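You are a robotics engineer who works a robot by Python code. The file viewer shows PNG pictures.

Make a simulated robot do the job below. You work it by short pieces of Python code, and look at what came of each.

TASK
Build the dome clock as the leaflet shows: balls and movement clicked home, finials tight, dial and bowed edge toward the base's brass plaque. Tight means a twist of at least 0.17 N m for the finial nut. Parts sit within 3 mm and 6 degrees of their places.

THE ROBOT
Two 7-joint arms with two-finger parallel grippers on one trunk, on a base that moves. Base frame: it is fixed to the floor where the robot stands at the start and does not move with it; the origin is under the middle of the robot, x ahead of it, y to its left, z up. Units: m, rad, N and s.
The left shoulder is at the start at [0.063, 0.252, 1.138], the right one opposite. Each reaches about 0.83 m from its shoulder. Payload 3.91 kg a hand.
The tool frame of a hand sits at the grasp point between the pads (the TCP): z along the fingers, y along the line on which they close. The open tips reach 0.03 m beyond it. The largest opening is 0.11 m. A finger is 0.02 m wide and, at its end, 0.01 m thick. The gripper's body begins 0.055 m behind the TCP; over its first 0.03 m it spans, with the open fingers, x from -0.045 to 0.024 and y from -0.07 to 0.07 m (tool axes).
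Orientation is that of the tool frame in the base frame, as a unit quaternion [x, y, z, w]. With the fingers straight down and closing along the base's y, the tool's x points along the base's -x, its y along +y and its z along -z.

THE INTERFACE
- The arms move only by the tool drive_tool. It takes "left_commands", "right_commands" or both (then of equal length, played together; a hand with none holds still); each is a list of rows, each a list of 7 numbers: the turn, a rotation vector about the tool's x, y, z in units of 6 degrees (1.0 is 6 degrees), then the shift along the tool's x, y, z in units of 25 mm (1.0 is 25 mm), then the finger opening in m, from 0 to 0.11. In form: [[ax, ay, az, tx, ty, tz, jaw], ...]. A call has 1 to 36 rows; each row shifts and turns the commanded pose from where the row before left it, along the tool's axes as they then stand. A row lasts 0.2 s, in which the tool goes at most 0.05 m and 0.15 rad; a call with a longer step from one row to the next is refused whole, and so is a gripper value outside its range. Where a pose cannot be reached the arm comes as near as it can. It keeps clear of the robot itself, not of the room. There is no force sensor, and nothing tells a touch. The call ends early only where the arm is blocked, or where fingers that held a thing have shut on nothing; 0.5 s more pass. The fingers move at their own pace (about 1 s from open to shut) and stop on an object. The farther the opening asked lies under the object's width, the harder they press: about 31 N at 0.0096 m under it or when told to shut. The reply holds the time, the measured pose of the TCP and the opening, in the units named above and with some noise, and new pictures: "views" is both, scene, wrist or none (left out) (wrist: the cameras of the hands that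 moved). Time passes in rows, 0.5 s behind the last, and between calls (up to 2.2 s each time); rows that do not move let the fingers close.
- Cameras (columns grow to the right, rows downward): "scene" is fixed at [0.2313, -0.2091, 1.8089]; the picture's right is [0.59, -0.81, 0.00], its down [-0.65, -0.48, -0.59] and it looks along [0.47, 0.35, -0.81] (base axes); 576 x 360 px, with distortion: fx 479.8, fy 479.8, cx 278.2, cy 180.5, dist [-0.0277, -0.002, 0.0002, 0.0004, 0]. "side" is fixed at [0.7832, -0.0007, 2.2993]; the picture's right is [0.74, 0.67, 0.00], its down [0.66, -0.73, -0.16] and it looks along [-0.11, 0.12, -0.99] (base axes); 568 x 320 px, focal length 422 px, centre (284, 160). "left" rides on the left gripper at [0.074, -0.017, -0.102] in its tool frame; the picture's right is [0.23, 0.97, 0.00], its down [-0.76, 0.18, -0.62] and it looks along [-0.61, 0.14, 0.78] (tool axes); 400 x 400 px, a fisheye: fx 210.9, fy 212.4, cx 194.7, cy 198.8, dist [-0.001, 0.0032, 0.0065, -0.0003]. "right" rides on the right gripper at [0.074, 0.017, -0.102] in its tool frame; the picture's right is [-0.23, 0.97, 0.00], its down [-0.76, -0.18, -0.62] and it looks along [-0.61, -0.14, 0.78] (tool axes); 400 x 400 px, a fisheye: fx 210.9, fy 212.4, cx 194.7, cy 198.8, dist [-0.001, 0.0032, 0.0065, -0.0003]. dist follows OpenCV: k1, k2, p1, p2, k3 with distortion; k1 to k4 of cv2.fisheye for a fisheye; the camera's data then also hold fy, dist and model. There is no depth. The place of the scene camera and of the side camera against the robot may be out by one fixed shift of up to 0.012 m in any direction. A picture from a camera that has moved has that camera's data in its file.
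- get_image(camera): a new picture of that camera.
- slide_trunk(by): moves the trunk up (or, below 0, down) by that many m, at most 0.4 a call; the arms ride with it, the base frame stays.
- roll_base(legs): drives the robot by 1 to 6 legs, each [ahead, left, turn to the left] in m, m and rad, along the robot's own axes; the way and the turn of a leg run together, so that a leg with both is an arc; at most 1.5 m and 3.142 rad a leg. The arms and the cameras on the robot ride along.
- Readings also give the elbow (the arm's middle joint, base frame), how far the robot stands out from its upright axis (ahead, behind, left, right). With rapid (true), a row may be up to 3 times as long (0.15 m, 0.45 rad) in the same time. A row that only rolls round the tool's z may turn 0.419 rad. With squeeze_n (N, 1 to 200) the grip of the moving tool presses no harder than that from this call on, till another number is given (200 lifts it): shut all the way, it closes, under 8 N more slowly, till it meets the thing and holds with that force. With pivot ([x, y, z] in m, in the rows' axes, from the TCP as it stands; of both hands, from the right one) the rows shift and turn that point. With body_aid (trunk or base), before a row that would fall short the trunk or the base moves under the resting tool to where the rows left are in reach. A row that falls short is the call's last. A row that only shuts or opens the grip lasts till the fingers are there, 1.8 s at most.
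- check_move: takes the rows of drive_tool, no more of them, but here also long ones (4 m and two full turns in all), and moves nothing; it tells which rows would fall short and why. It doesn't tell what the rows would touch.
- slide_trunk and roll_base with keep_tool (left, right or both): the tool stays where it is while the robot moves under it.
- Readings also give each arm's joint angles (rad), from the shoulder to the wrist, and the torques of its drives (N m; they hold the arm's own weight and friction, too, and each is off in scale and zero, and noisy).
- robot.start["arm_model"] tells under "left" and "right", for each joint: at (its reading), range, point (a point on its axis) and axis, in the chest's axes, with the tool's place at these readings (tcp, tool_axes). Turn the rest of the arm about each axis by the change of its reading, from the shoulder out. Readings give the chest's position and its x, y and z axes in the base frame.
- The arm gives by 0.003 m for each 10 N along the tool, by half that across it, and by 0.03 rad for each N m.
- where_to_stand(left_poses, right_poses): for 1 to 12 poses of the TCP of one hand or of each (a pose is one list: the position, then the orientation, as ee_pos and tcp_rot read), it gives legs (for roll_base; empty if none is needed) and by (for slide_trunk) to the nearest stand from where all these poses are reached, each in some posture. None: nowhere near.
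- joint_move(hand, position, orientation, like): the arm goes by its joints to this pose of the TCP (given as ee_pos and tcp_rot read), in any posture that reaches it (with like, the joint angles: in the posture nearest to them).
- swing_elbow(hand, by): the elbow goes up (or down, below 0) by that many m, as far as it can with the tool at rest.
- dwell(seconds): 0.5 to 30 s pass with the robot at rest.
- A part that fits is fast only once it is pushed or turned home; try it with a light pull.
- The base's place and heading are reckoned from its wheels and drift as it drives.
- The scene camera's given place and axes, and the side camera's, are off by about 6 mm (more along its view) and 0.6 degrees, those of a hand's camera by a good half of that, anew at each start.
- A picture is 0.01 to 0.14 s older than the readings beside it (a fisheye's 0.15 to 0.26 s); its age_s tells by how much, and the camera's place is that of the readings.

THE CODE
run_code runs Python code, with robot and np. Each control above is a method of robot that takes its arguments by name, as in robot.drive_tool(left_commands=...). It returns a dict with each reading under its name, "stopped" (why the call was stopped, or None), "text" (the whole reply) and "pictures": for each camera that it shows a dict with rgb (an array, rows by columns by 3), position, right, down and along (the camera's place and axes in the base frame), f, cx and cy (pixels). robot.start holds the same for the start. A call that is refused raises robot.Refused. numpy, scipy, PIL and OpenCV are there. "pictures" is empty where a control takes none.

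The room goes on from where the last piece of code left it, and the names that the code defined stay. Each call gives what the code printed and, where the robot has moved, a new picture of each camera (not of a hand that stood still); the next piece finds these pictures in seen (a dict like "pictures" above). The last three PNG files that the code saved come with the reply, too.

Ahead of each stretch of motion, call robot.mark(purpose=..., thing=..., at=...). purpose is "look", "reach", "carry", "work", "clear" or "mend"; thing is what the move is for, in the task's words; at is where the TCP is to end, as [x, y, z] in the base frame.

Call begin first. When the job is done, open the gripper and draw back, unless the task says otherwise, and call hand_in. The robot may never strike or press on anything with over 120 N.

Request:
begin()

```text
The code runs in /workdir/runs/start0.
t: 0.0
left_ee_pos: [0.4539, 0.2534, 1.1408]
left_tcp_rot: [-0.001, 1.0, 0.0, 0.0]
left_gripper_width: 0.1101
left_joint angles: [2.218, 0.845, -1.208, 1.845, -1.297, 2.011, -2.056]
left_joint torques: [15.92, -0.79, 6.8, -1.62, -0.07, -0.01, -0.05]
left_elbow: [0.2985, 0.4794, 1.1918]
right_ee_pos: [0.4046, -0.1542, 1.1336]
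right_tcp_rot: [0.002, 1.0, 0.001, 0.0]
right_gripper_width: 0.11
right_joint angles: [2.147, 0.62, -1.103, 1.99, 1.895, -2.011, 1.466]
right_joint torques: [14.57, 1.05, 6.56, -0.36, 0.06, 0.15, 0.09]
right_elbow: [0.3484, -0.423, 1.1837]
trunk travel left (down, up): [-0.402, 0.113]
robot x, y, heading: [0.0017, -0.0022, -0.003]
stands out: [0.503, 0.29, 0.558, 0.497]
chest position: [0.0453, -0.0001, 1.147]
chest axes: [[0.8938, 0.0, -0.4484], [0.0, 1.0, 0.0], [0.4484, 0.0, 0.8938]]
at 0 s; pictures: scene, right, left, side
```

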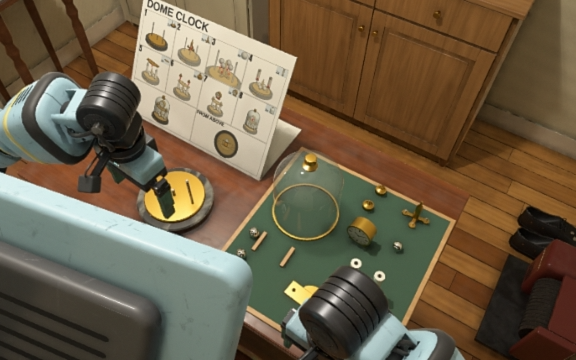

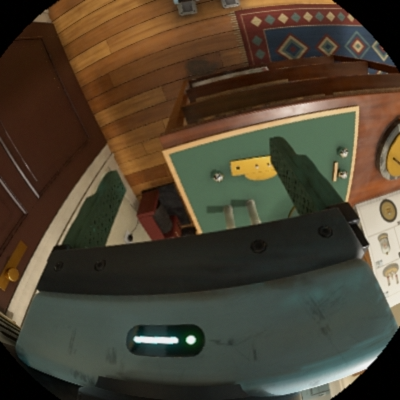

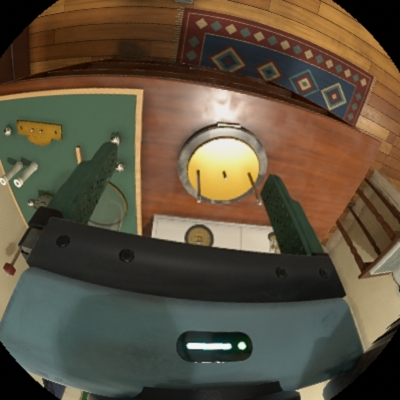

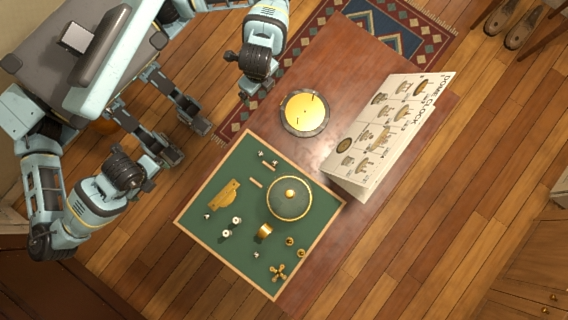

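```python
from PIL import Image
import cv2, json
print(robot.start.keys())
P=robot.start['pictures']
for k,v in P.items():
    print(k,{a:(b if a!='rgb' else b.shape) for a,b in v.items()})
print(robot.start['arm_model'])
def zoom(img,box,s,name,interp=cv2.INTER_CUBIC):
    x0,y0,x1,y1=box
    c=cv2.resize(img[y0:y1,x0:x1],None,fx=s,fy=s,interpolation=interp)
    Image.fromarray(c).save(name)
zoom(P['scene']['rgb'],(125,0,305,185),6,'a.png')
zoom(P['scene']['rgb'],(220,135,460,330),5,'b.png')
zoom(P['side']['rgb'],(165,80,355,310),5,'c.png')
```

```text
dict_keys(['stopped', 'text', 't', 'left_ee_pos', 'left_tcp_rot', 'left_gripper_width', 'left_joint angles', 'left_joint torques', 'left_elbow', 'right_ee_pos', 'right_tcp_rot', 'right_gripper_width', 'right_joint angles', 'right_joint torques', 'right_elbow', 'trunk travel left (down, up)', 'robot x, y, heading', 'stands out', 'chest position', 'chest axes', 'pictures', 'arm_model'])
scene {'position': array([ 0.2313, -0.2091,  1.8089]), 'right': array([ 0.593 , -0.8052,  0.    ]), 'down': array([-0.6519, -0.4801, -0.587 ]), 'along': array([ 0.4727,  0.3481, -0.8096]), 'f': 479.8, 'cx': 278.2, 'cy': 180.5, 'fy': 479.8, 'dist': array([-0.0277, -0.002 ,  0.0002,  0.0004,  0.    ]), 'model': 'radial', 'age_s': 0.093, 'rgb': (360, 576, 3)}
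right {'position': array([ 0.3297, -0.1388,  1.2352]), 'right': array([ 2.280e-01,  9.736e-01, -4.000e-04]), 'down': array([ 0.7615, -0.178 ,  0.6233]), 'along': array([ 0.6068, -0.1425, -0.7819]), 'f': 210.9, 'cx': 194.7, 'cy': 198.8, 'fy': 212.4, 'dist': array([-0.001 ,  0.0032,  0.0065, -0.0003]), 'model': 'fisheye', 'age_s': 0.226, 'rgb': (400, 400, 3)}
left {'position': array([0.3789, 0.235 , 1.2435]), 'right': array([-2.303e-01,  9.731e-01, -1.000e-04]), 'down': array([0.7607, 0.1802, 0.6236]), 'along': array([ 0.6068,  0.1436, -0.7818]), 'f': 210.9, 'cx': 194.7, 'cy': 198.8, 'fy': 212.4, 'dist': array([-0.001 ,  0.0032,  0.0065, -0.0003]), 'model': 'fisheye', 'age_s': 0.208, 'rgb': (400, 400, 3)}
side {'position': array([ 7.8320e-01, -7.0000e-04,  2.2993e+00]), 'right': array([0.7448, 0.6673, 0.    ]), 'down': array([ 0.6583, -0.7347, -0.1639]), 'along': array([-0.1093,  0.122 , -0.9865]), 'f': 421.6, 'cx': 284.0, 'cy': 160.0, 'age_s': 0.053, 'rgb': (320, 568, 3)}
{'left': {'at': [2.21814, 0.84561, -1.20812, 1.84516, -1.29661, 2.00992, -2.05652], 'range': [[-1.15192, 2.96706], [-0.40143, 2.56563], [-2.56563, 2.56563], [0.03491, 2.51327], [-2.86234, 2.86234], [-2.00713, 2.00713], [-3.00197, 3.00197]], 'point': [[0.02, 0.182, 0.0], [0.02, 0.252, 0.0], [0.0728, 0.3267, 0.0399], [0.2064, 0.4824, 0.1543], [0.2429, 0.4204, 0.2276], [0.2822, 0.2533, 0.3467], [0.3068, 0.2533, 0.2976]], 'axis': [[0.0, -1.0, 0.0], [-0.6031, 0.0, 0.7976], [-0.5291, -0.7484, -0.4001], [0.7757, -0.2353, -0.5856], [-0.1879, 0.7998, -0.5702], [0.79, 0.4679, 0.3961], [-0.4483, 0.0003, 0.8939]], 'slides': [False, False, False, False, False, False, False], 'tcp': [0.3674, 0.2533, 0.1769], 'tool_axes': [[-0.8939, -0.0013, -0.4483], [-0.0011, 1.0, -0.0009], [0.4483, -0.0003, -0.8939]]}, 'right': {'at':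 [2.1471, 0.61942, -1.10287, 1.98898, 1.8949, -2.00992, 1.46573], 'range': [[-1.15192, 2.96706], [-0.40143, 2.56563], [-2.56563, 2.56563], [0.03491, 2.51327], [-2.86234, 2.86234], [-2.00713, 2.00713], [-3.00197, 3.00197]], 'point': [[0.02, -0.182, 0.0], [0.02, -0.252, 0.0], [0.0882, -0.31, 0.0443], [0.2529, -0.4234, 0.1675], [0.2636, -0.342, 0.2293], [0.2416, -0.1541, 0.3178], [0.2663, -0.154, 0.2686]], 'axis': [[0.0, -1.0, 0.0], [0.545, 0.0, -0.8385], [0.6827, -0.5806, 0.4437], [-0.706, -0.3673, 0.6056], [-0.1049, 0.8998, 0.4234], [0.8888, -0.1062, 0.4459], [0.4484, 0.0003, -0.8938]], 'slides': [False, False, False, False, False, False, False], 'tcp': [0.3268, -0.154, 0.148], 'tool_axes': [[-0.8938, 0.0014, -0.4484], [0.0011, 1.0, 0.0009], [0.4484, 0.0003, -0.8938]]}}
at 0 s; pictures: a.png, b.png, c.png
```

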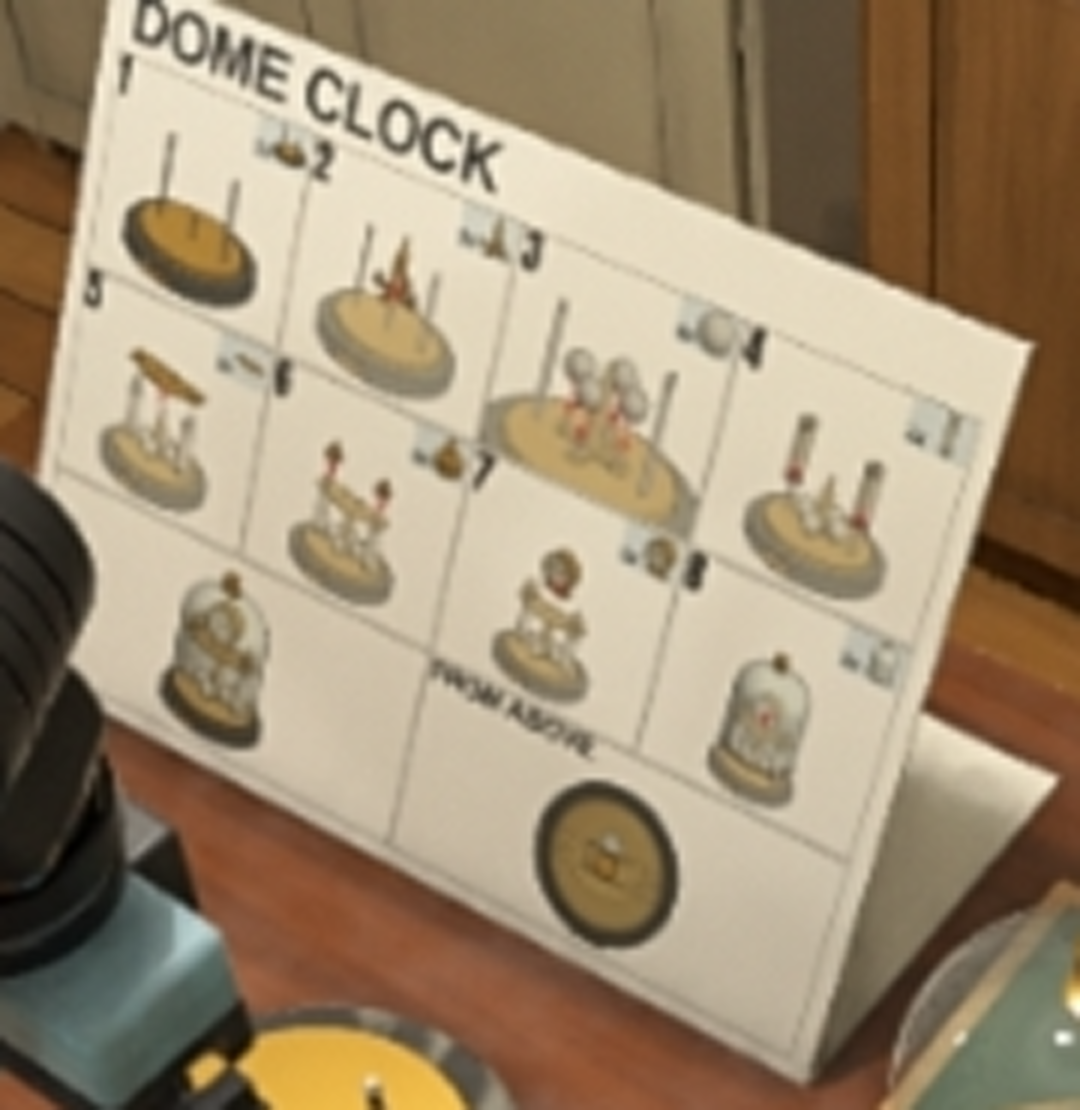

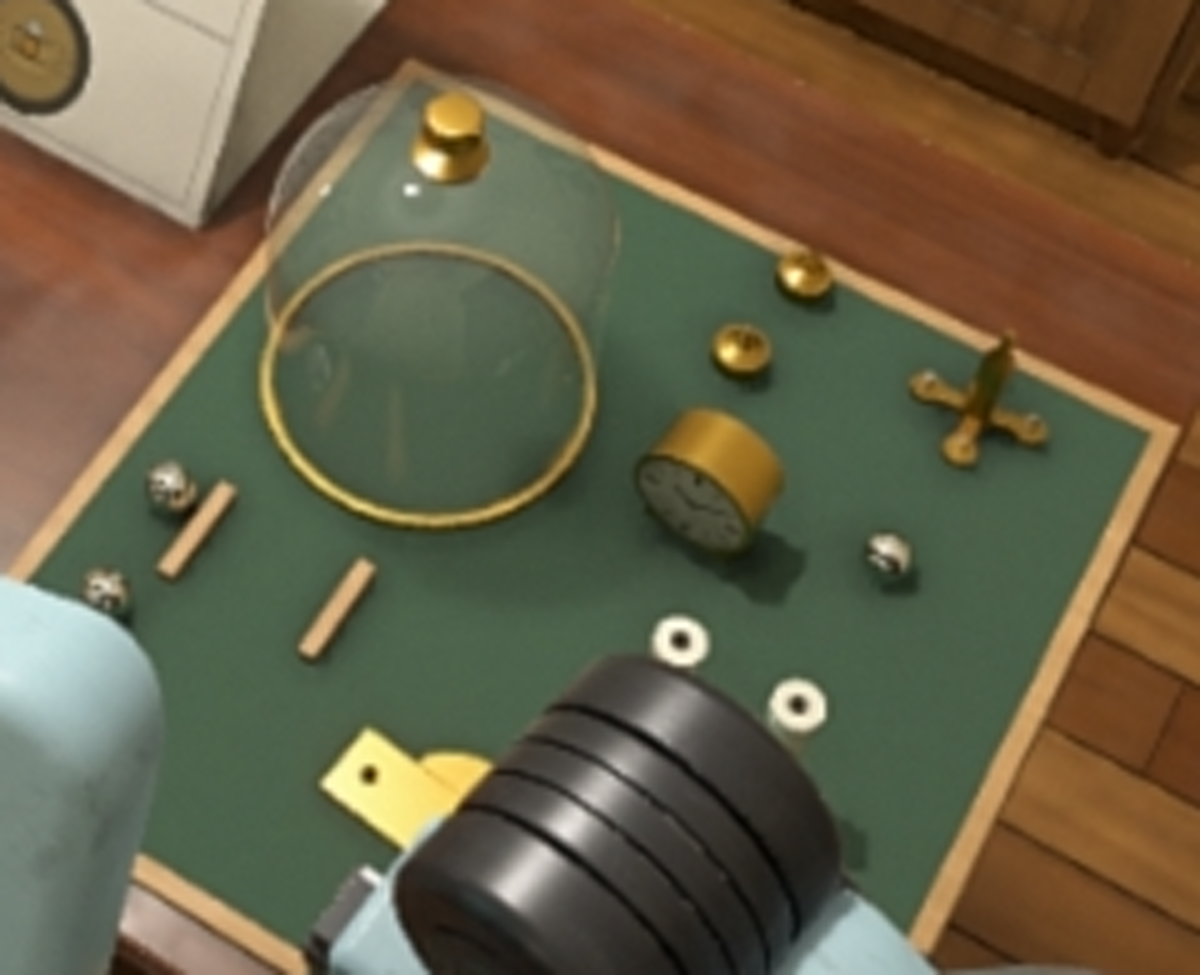

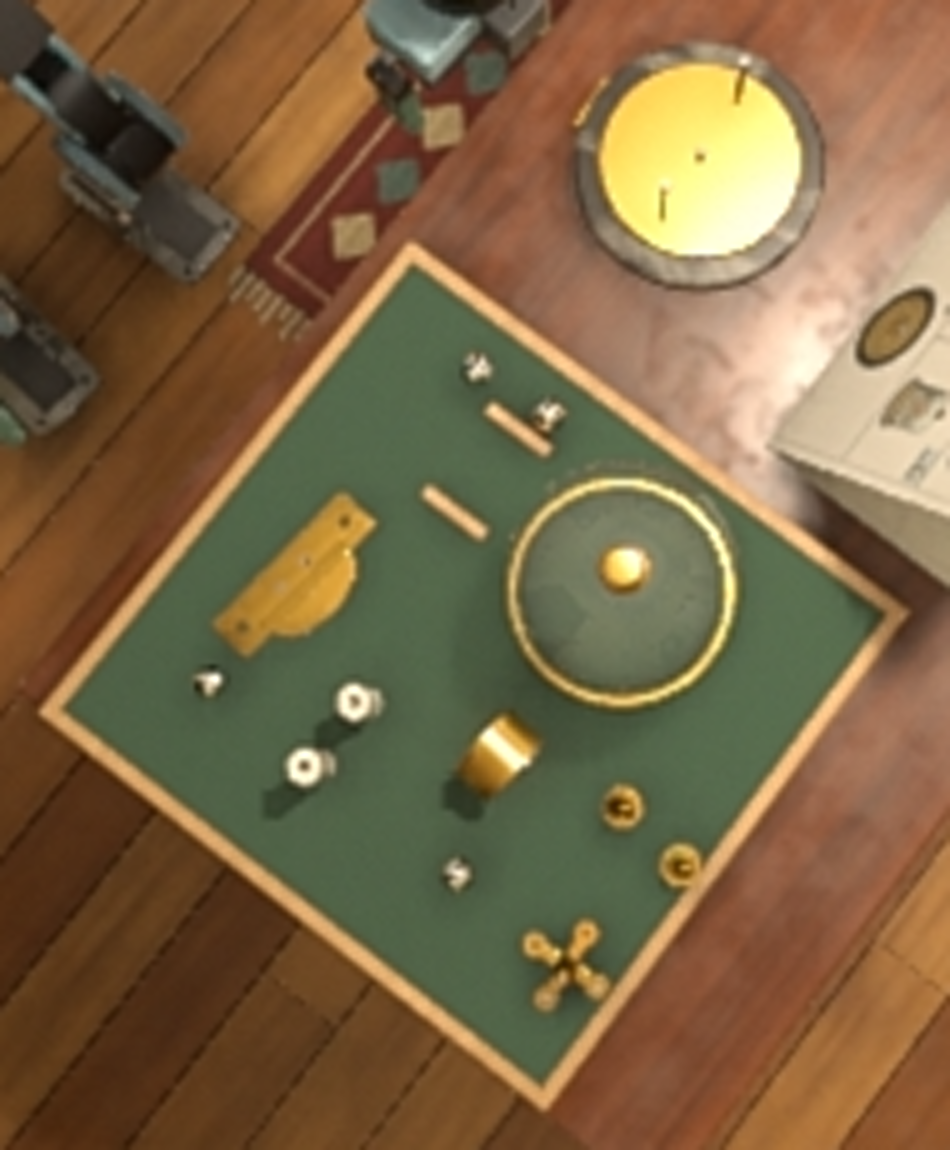

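```python
import time
def avg(cam,n=8):
    ims=[];
    for i in range(n):
        r=robot.get_image(camera=cam)
        p=r['pictures'][cam]
        ims.append(p['rgb'].astype(np.float32))
    p=dict(p); p['f32']=np.mean(ims,0); p['rgb']=np.clip(p['f32']+.5,0,255).astype(np.uint8)
    p['sd']=np.std(ims,0).mean()
    return p
t0=time.time()
S0=avg('scene',12); D0=avg('side',12); L0=avg('left',8); R0=avg('right',8)
print(time.time()-t0, S0['sd'], D0['sd'], L0['sd'])
def sharp(img,box,s,name,amt=1.0,sig=1.0,gain=1.0):
    x0,y0,x1,y1=box
    c=img[y0:y1,x0:x1].astype(np.float32)
    c=cv2.resize(c,None,fx=s,fy=s,interpolation=cv2.INTER_LANCZOS4)
    b=cv2.GaussianBlur(c,(0,0),sig*s)
    c=(c+amt*(c-b))*gain
    Image.fromarray(np.clip(c,0,255).astype(np.uint8)).save(name)
sharp(S0['f32'],(130,5,225,110),11,'a.png')
sharp(S0['f32'],(195,30,300,165),9,'b.png')
sharp(L0['f32'],(140,100,300,260),7,'c.png')
```

```text
9.6734037399292 0.7164454 0.7395662 3.4916186
at 0 s; pictures: a.png, b.png, c.png
```

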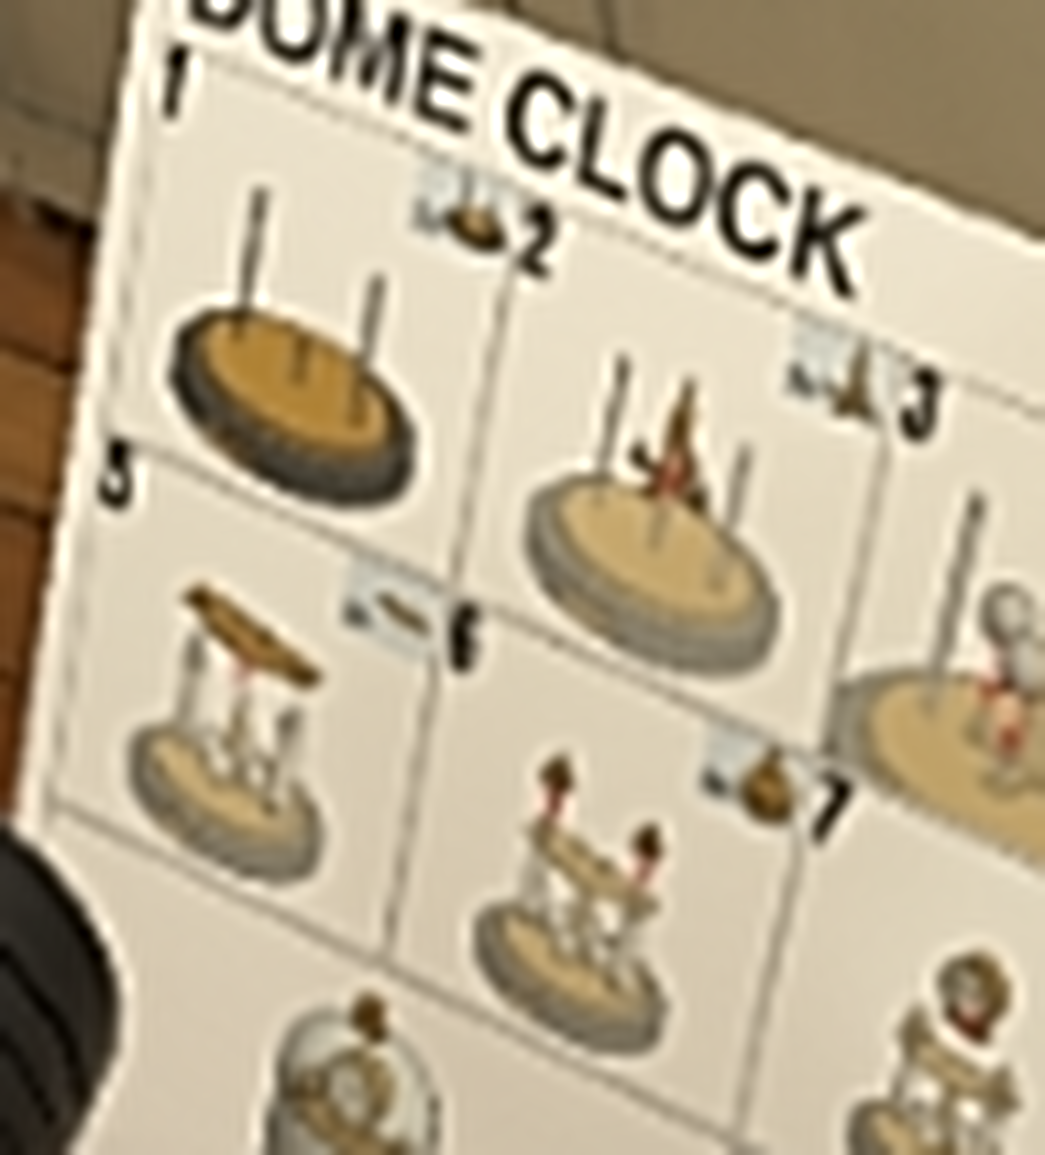

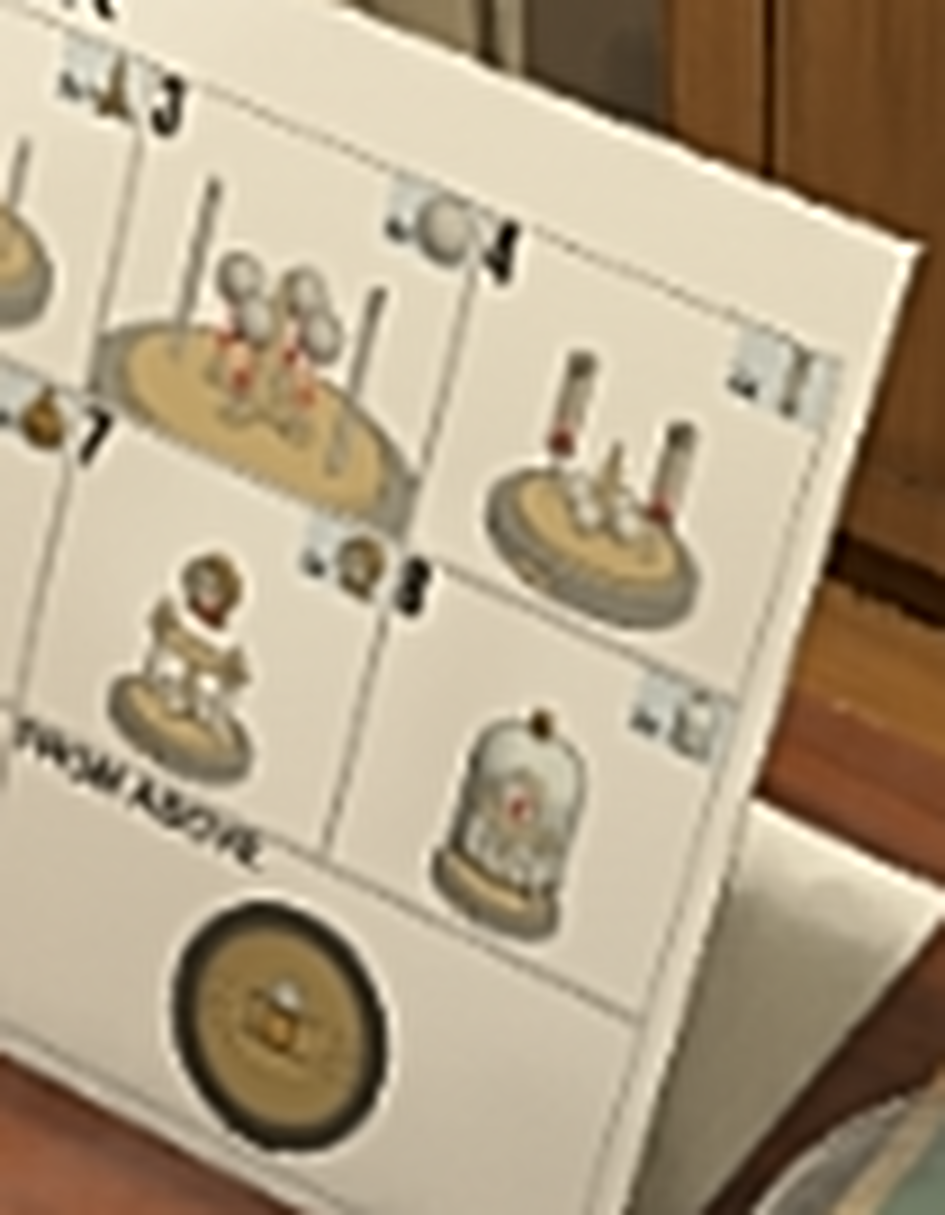

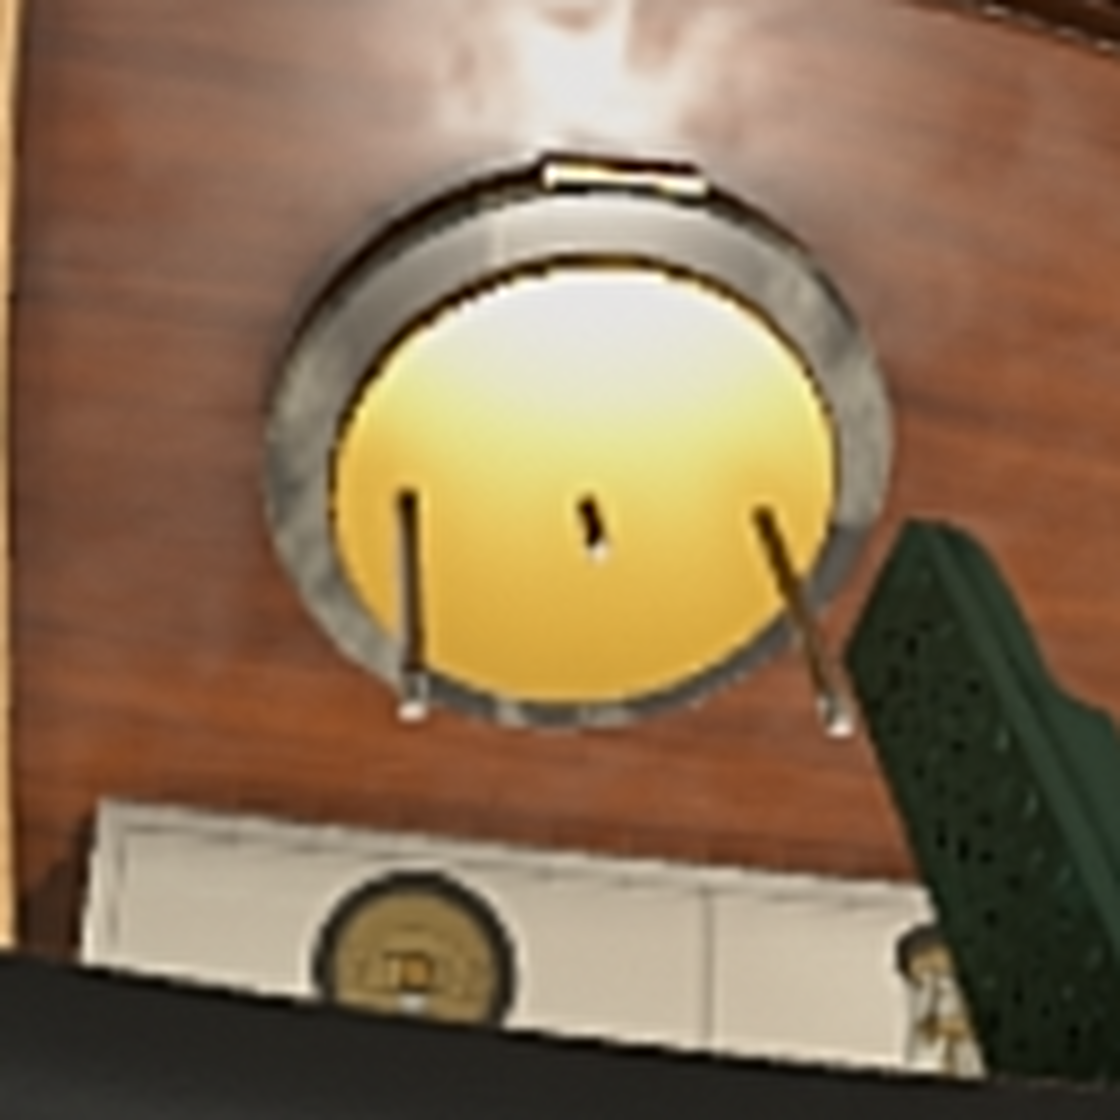

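```python
def grid(img,box,s,name,step=10,amt=0.6,gain=1.0,pts=None,gamma=1.0,lines=None):
    x0,y0,x1,y1=[int(v) for v in box]
    x0=max(x0,0);y0=max(y0,0);x1=min(x1,img.shape[1]);y1=min(y1,img.shape[0])
    c=img[y0:y1,x0:x1].astype(np.float32)
    c=cv2.resize(c,None,fx=s,fy=s,interpolation=cv2.INTER_CUBIC)
    if amt:
        b=cv2.GaussianBlur(c,(0,0),s)
        c=(c+amt*(c-b))
    c=np.clip(c*gain,0,255)
    if gamma!=1: c=255*(c/255)**gamma
    c=np.ascontiguousarray(c.astype(np.uint8))
    for x in range((x0//step+1)*step,x1,step):
        X=int((x-x0+.5)*s); cv2.line(c,(X,0),(X,8),(0,255,255),1); cv2.putText(c,str(x),(X-12,20),0,0.4,(0,255,255),1)
        for y in range((y0//step+1)*step,y1,step):
            Y=int((y-y0+.5)*s); cv2.circle(c,(X,Y),1,(0,255,255),-1)
    for y in range((y0//step+1)*step,y1,step):
        Y=int((y-y0+.5)*s); cv2.line(c,(0,Y),(8,Y),(0,255,255),1); cv2.putText(c,str(y),(10,Y+4),0,0.4,(0,255,255),1)
    if pts is not None:
        for p in pts:
            cv2.drawMarker(c,(int(round((p[0]-x0+.5)*s-.5)),int(round((p[1]-y0+.5)*s-.5))),(255,0,255),cv2.MARKER_CROSS,9,1)
    if lines is not None:
        for l in lines:
            l=np.array(l); q=np.round(((l-[x0,y0]+.5)*s-.5)*16).astype(np.int32)
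            cv2.polylines(c,[q],False,(255,0,255),1,cv2.LINE_AA,4)
    if name: Image.fromarray(c).save(name)
    return c
grid(R0['f32'],(155,95,400,250),5,'a.png');
grid(L0['f32'],(0,80,155,250),7,'b.png');
grid(D0['f32'],(195,170,315,295),9,'c.png');
```

```text
at 0 s; pictures: a.png, b.png, c.png
```

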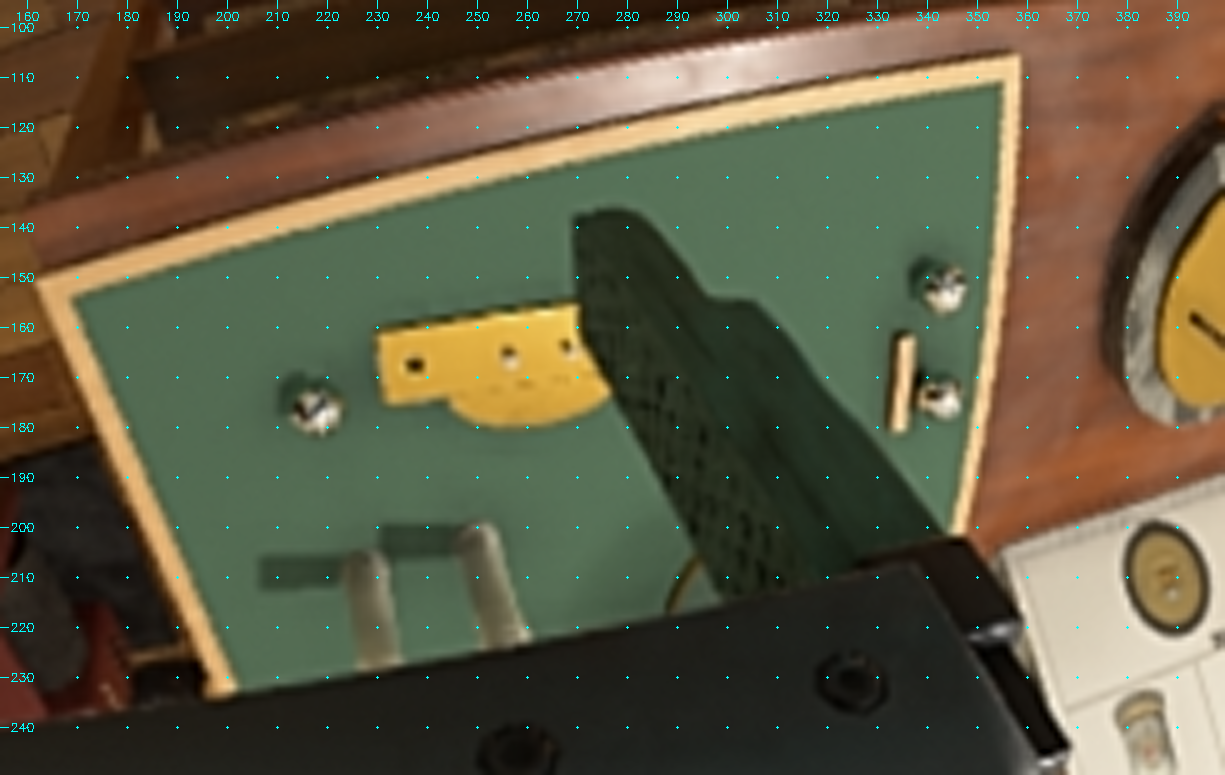

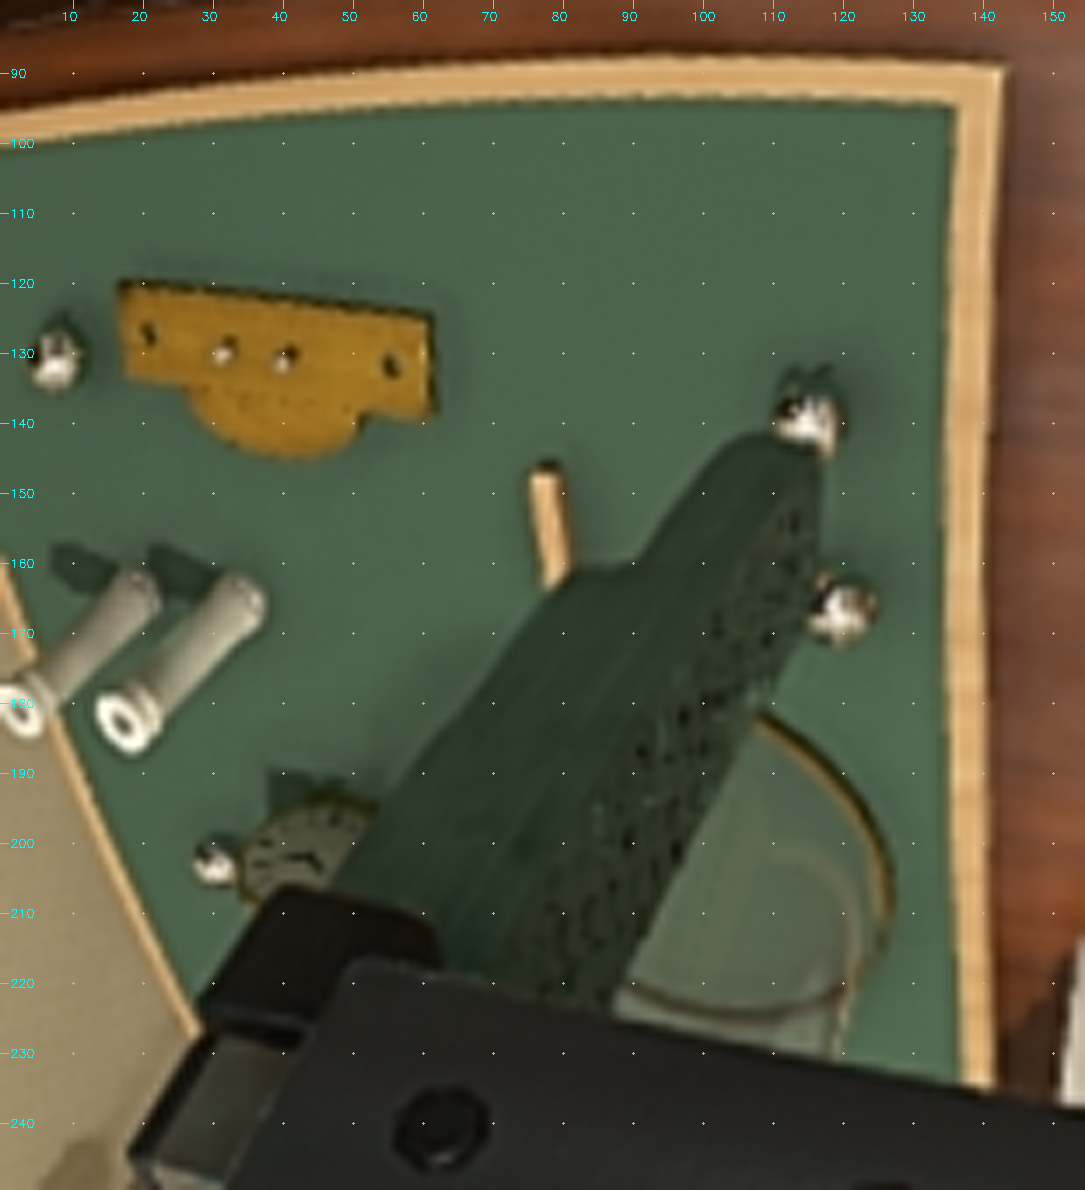

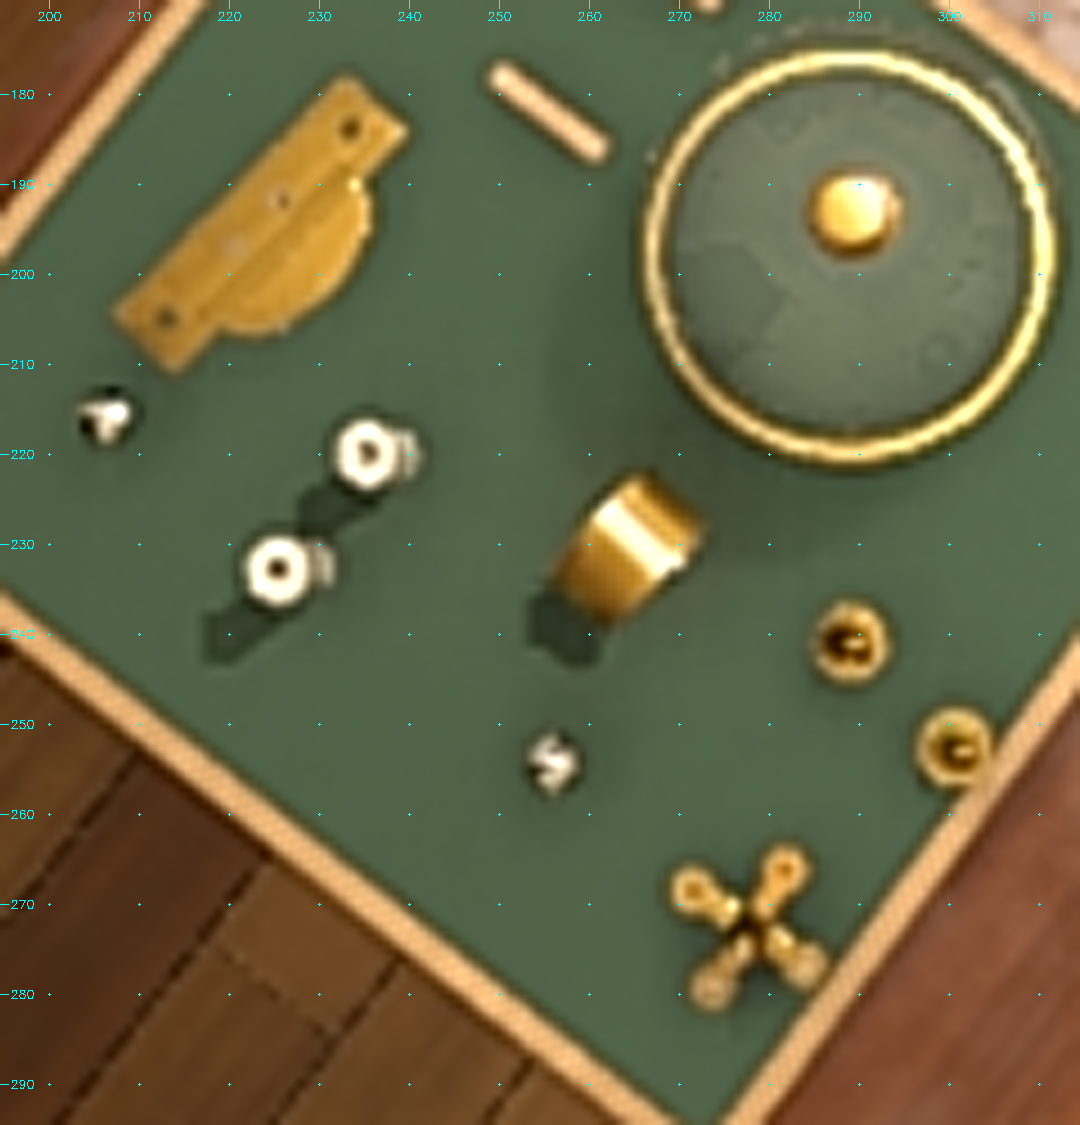

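```python
grid(D0['f32'],(235,80,355,215),8,'a.png');
grid(S0['f32'],(130,140,350,320),5,'b.png');
grid(S0['f32'],(335,170,465,295),8,'c.png');
```

```text
at 0 s; pictures: a.png, b.png, c.png
```

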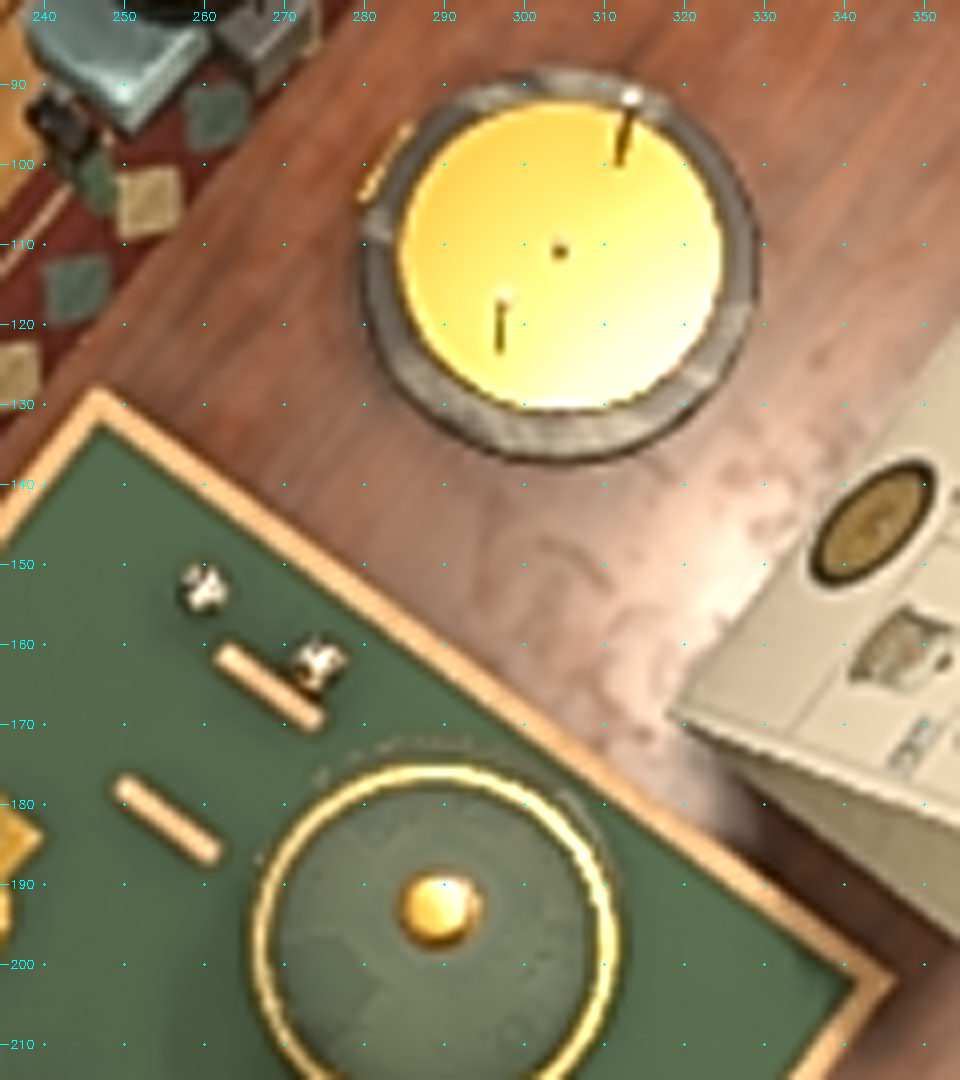

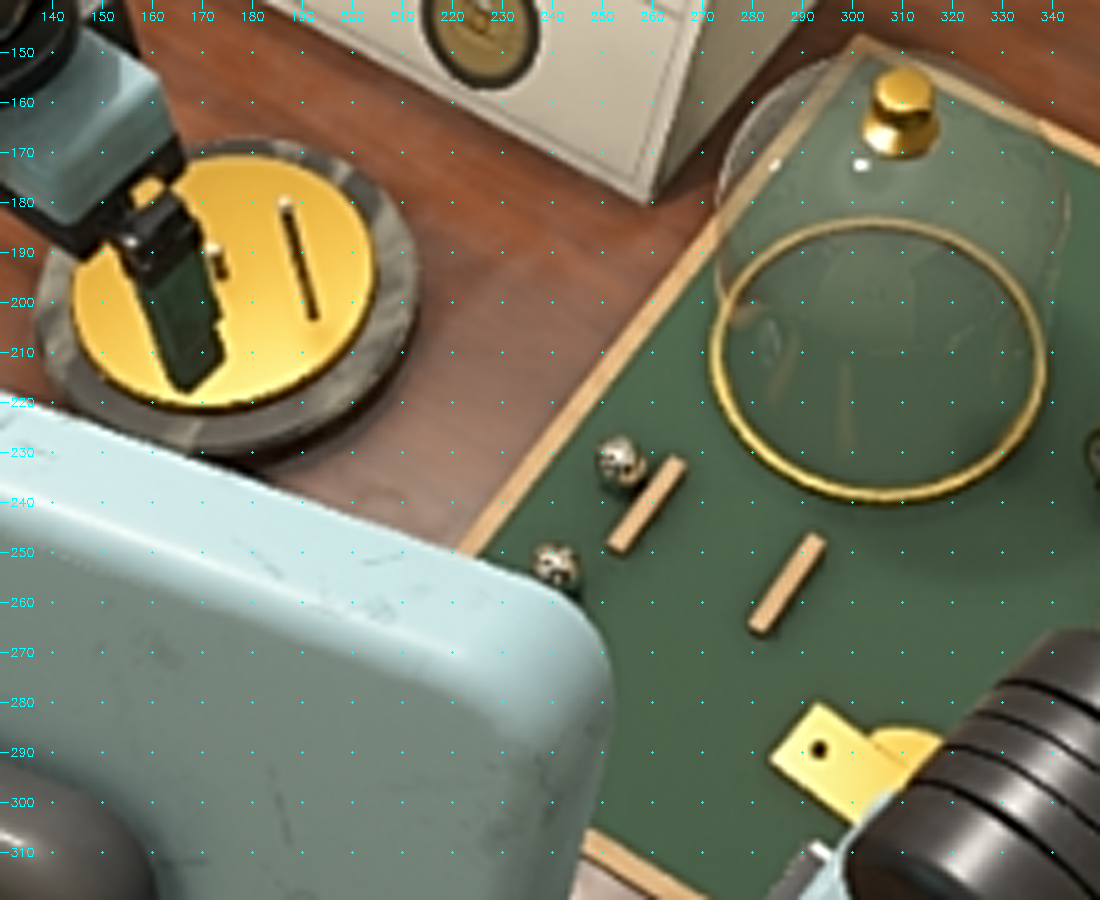

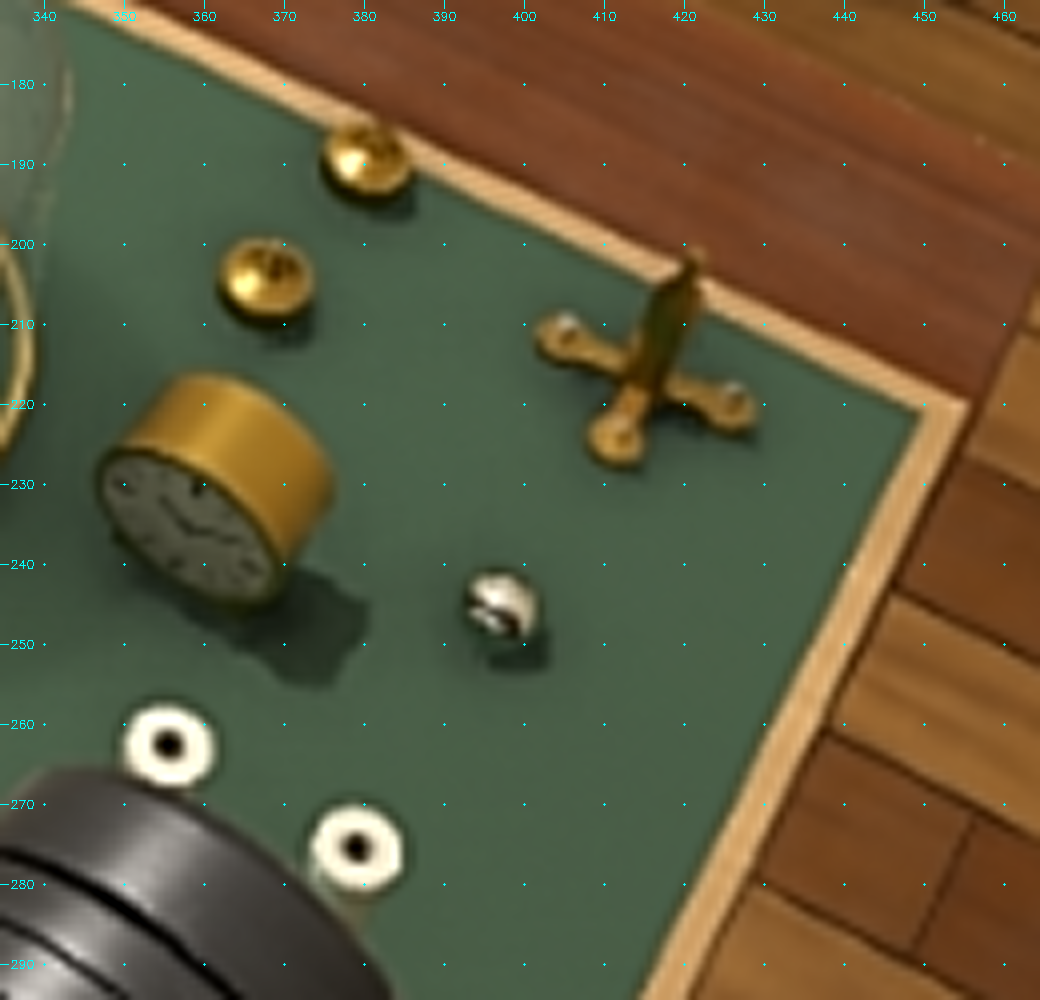

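```python
grid(L0['f32'],(165,110,285,225),9,'a.png');
grid(D0['f32'],(165,200,290,310),8,'b.png');
grid(D0['f32'],(310,60,470,215),7,'c.png');
```

```text
at 0 s; pictures: a.png, b.png, c.png
```

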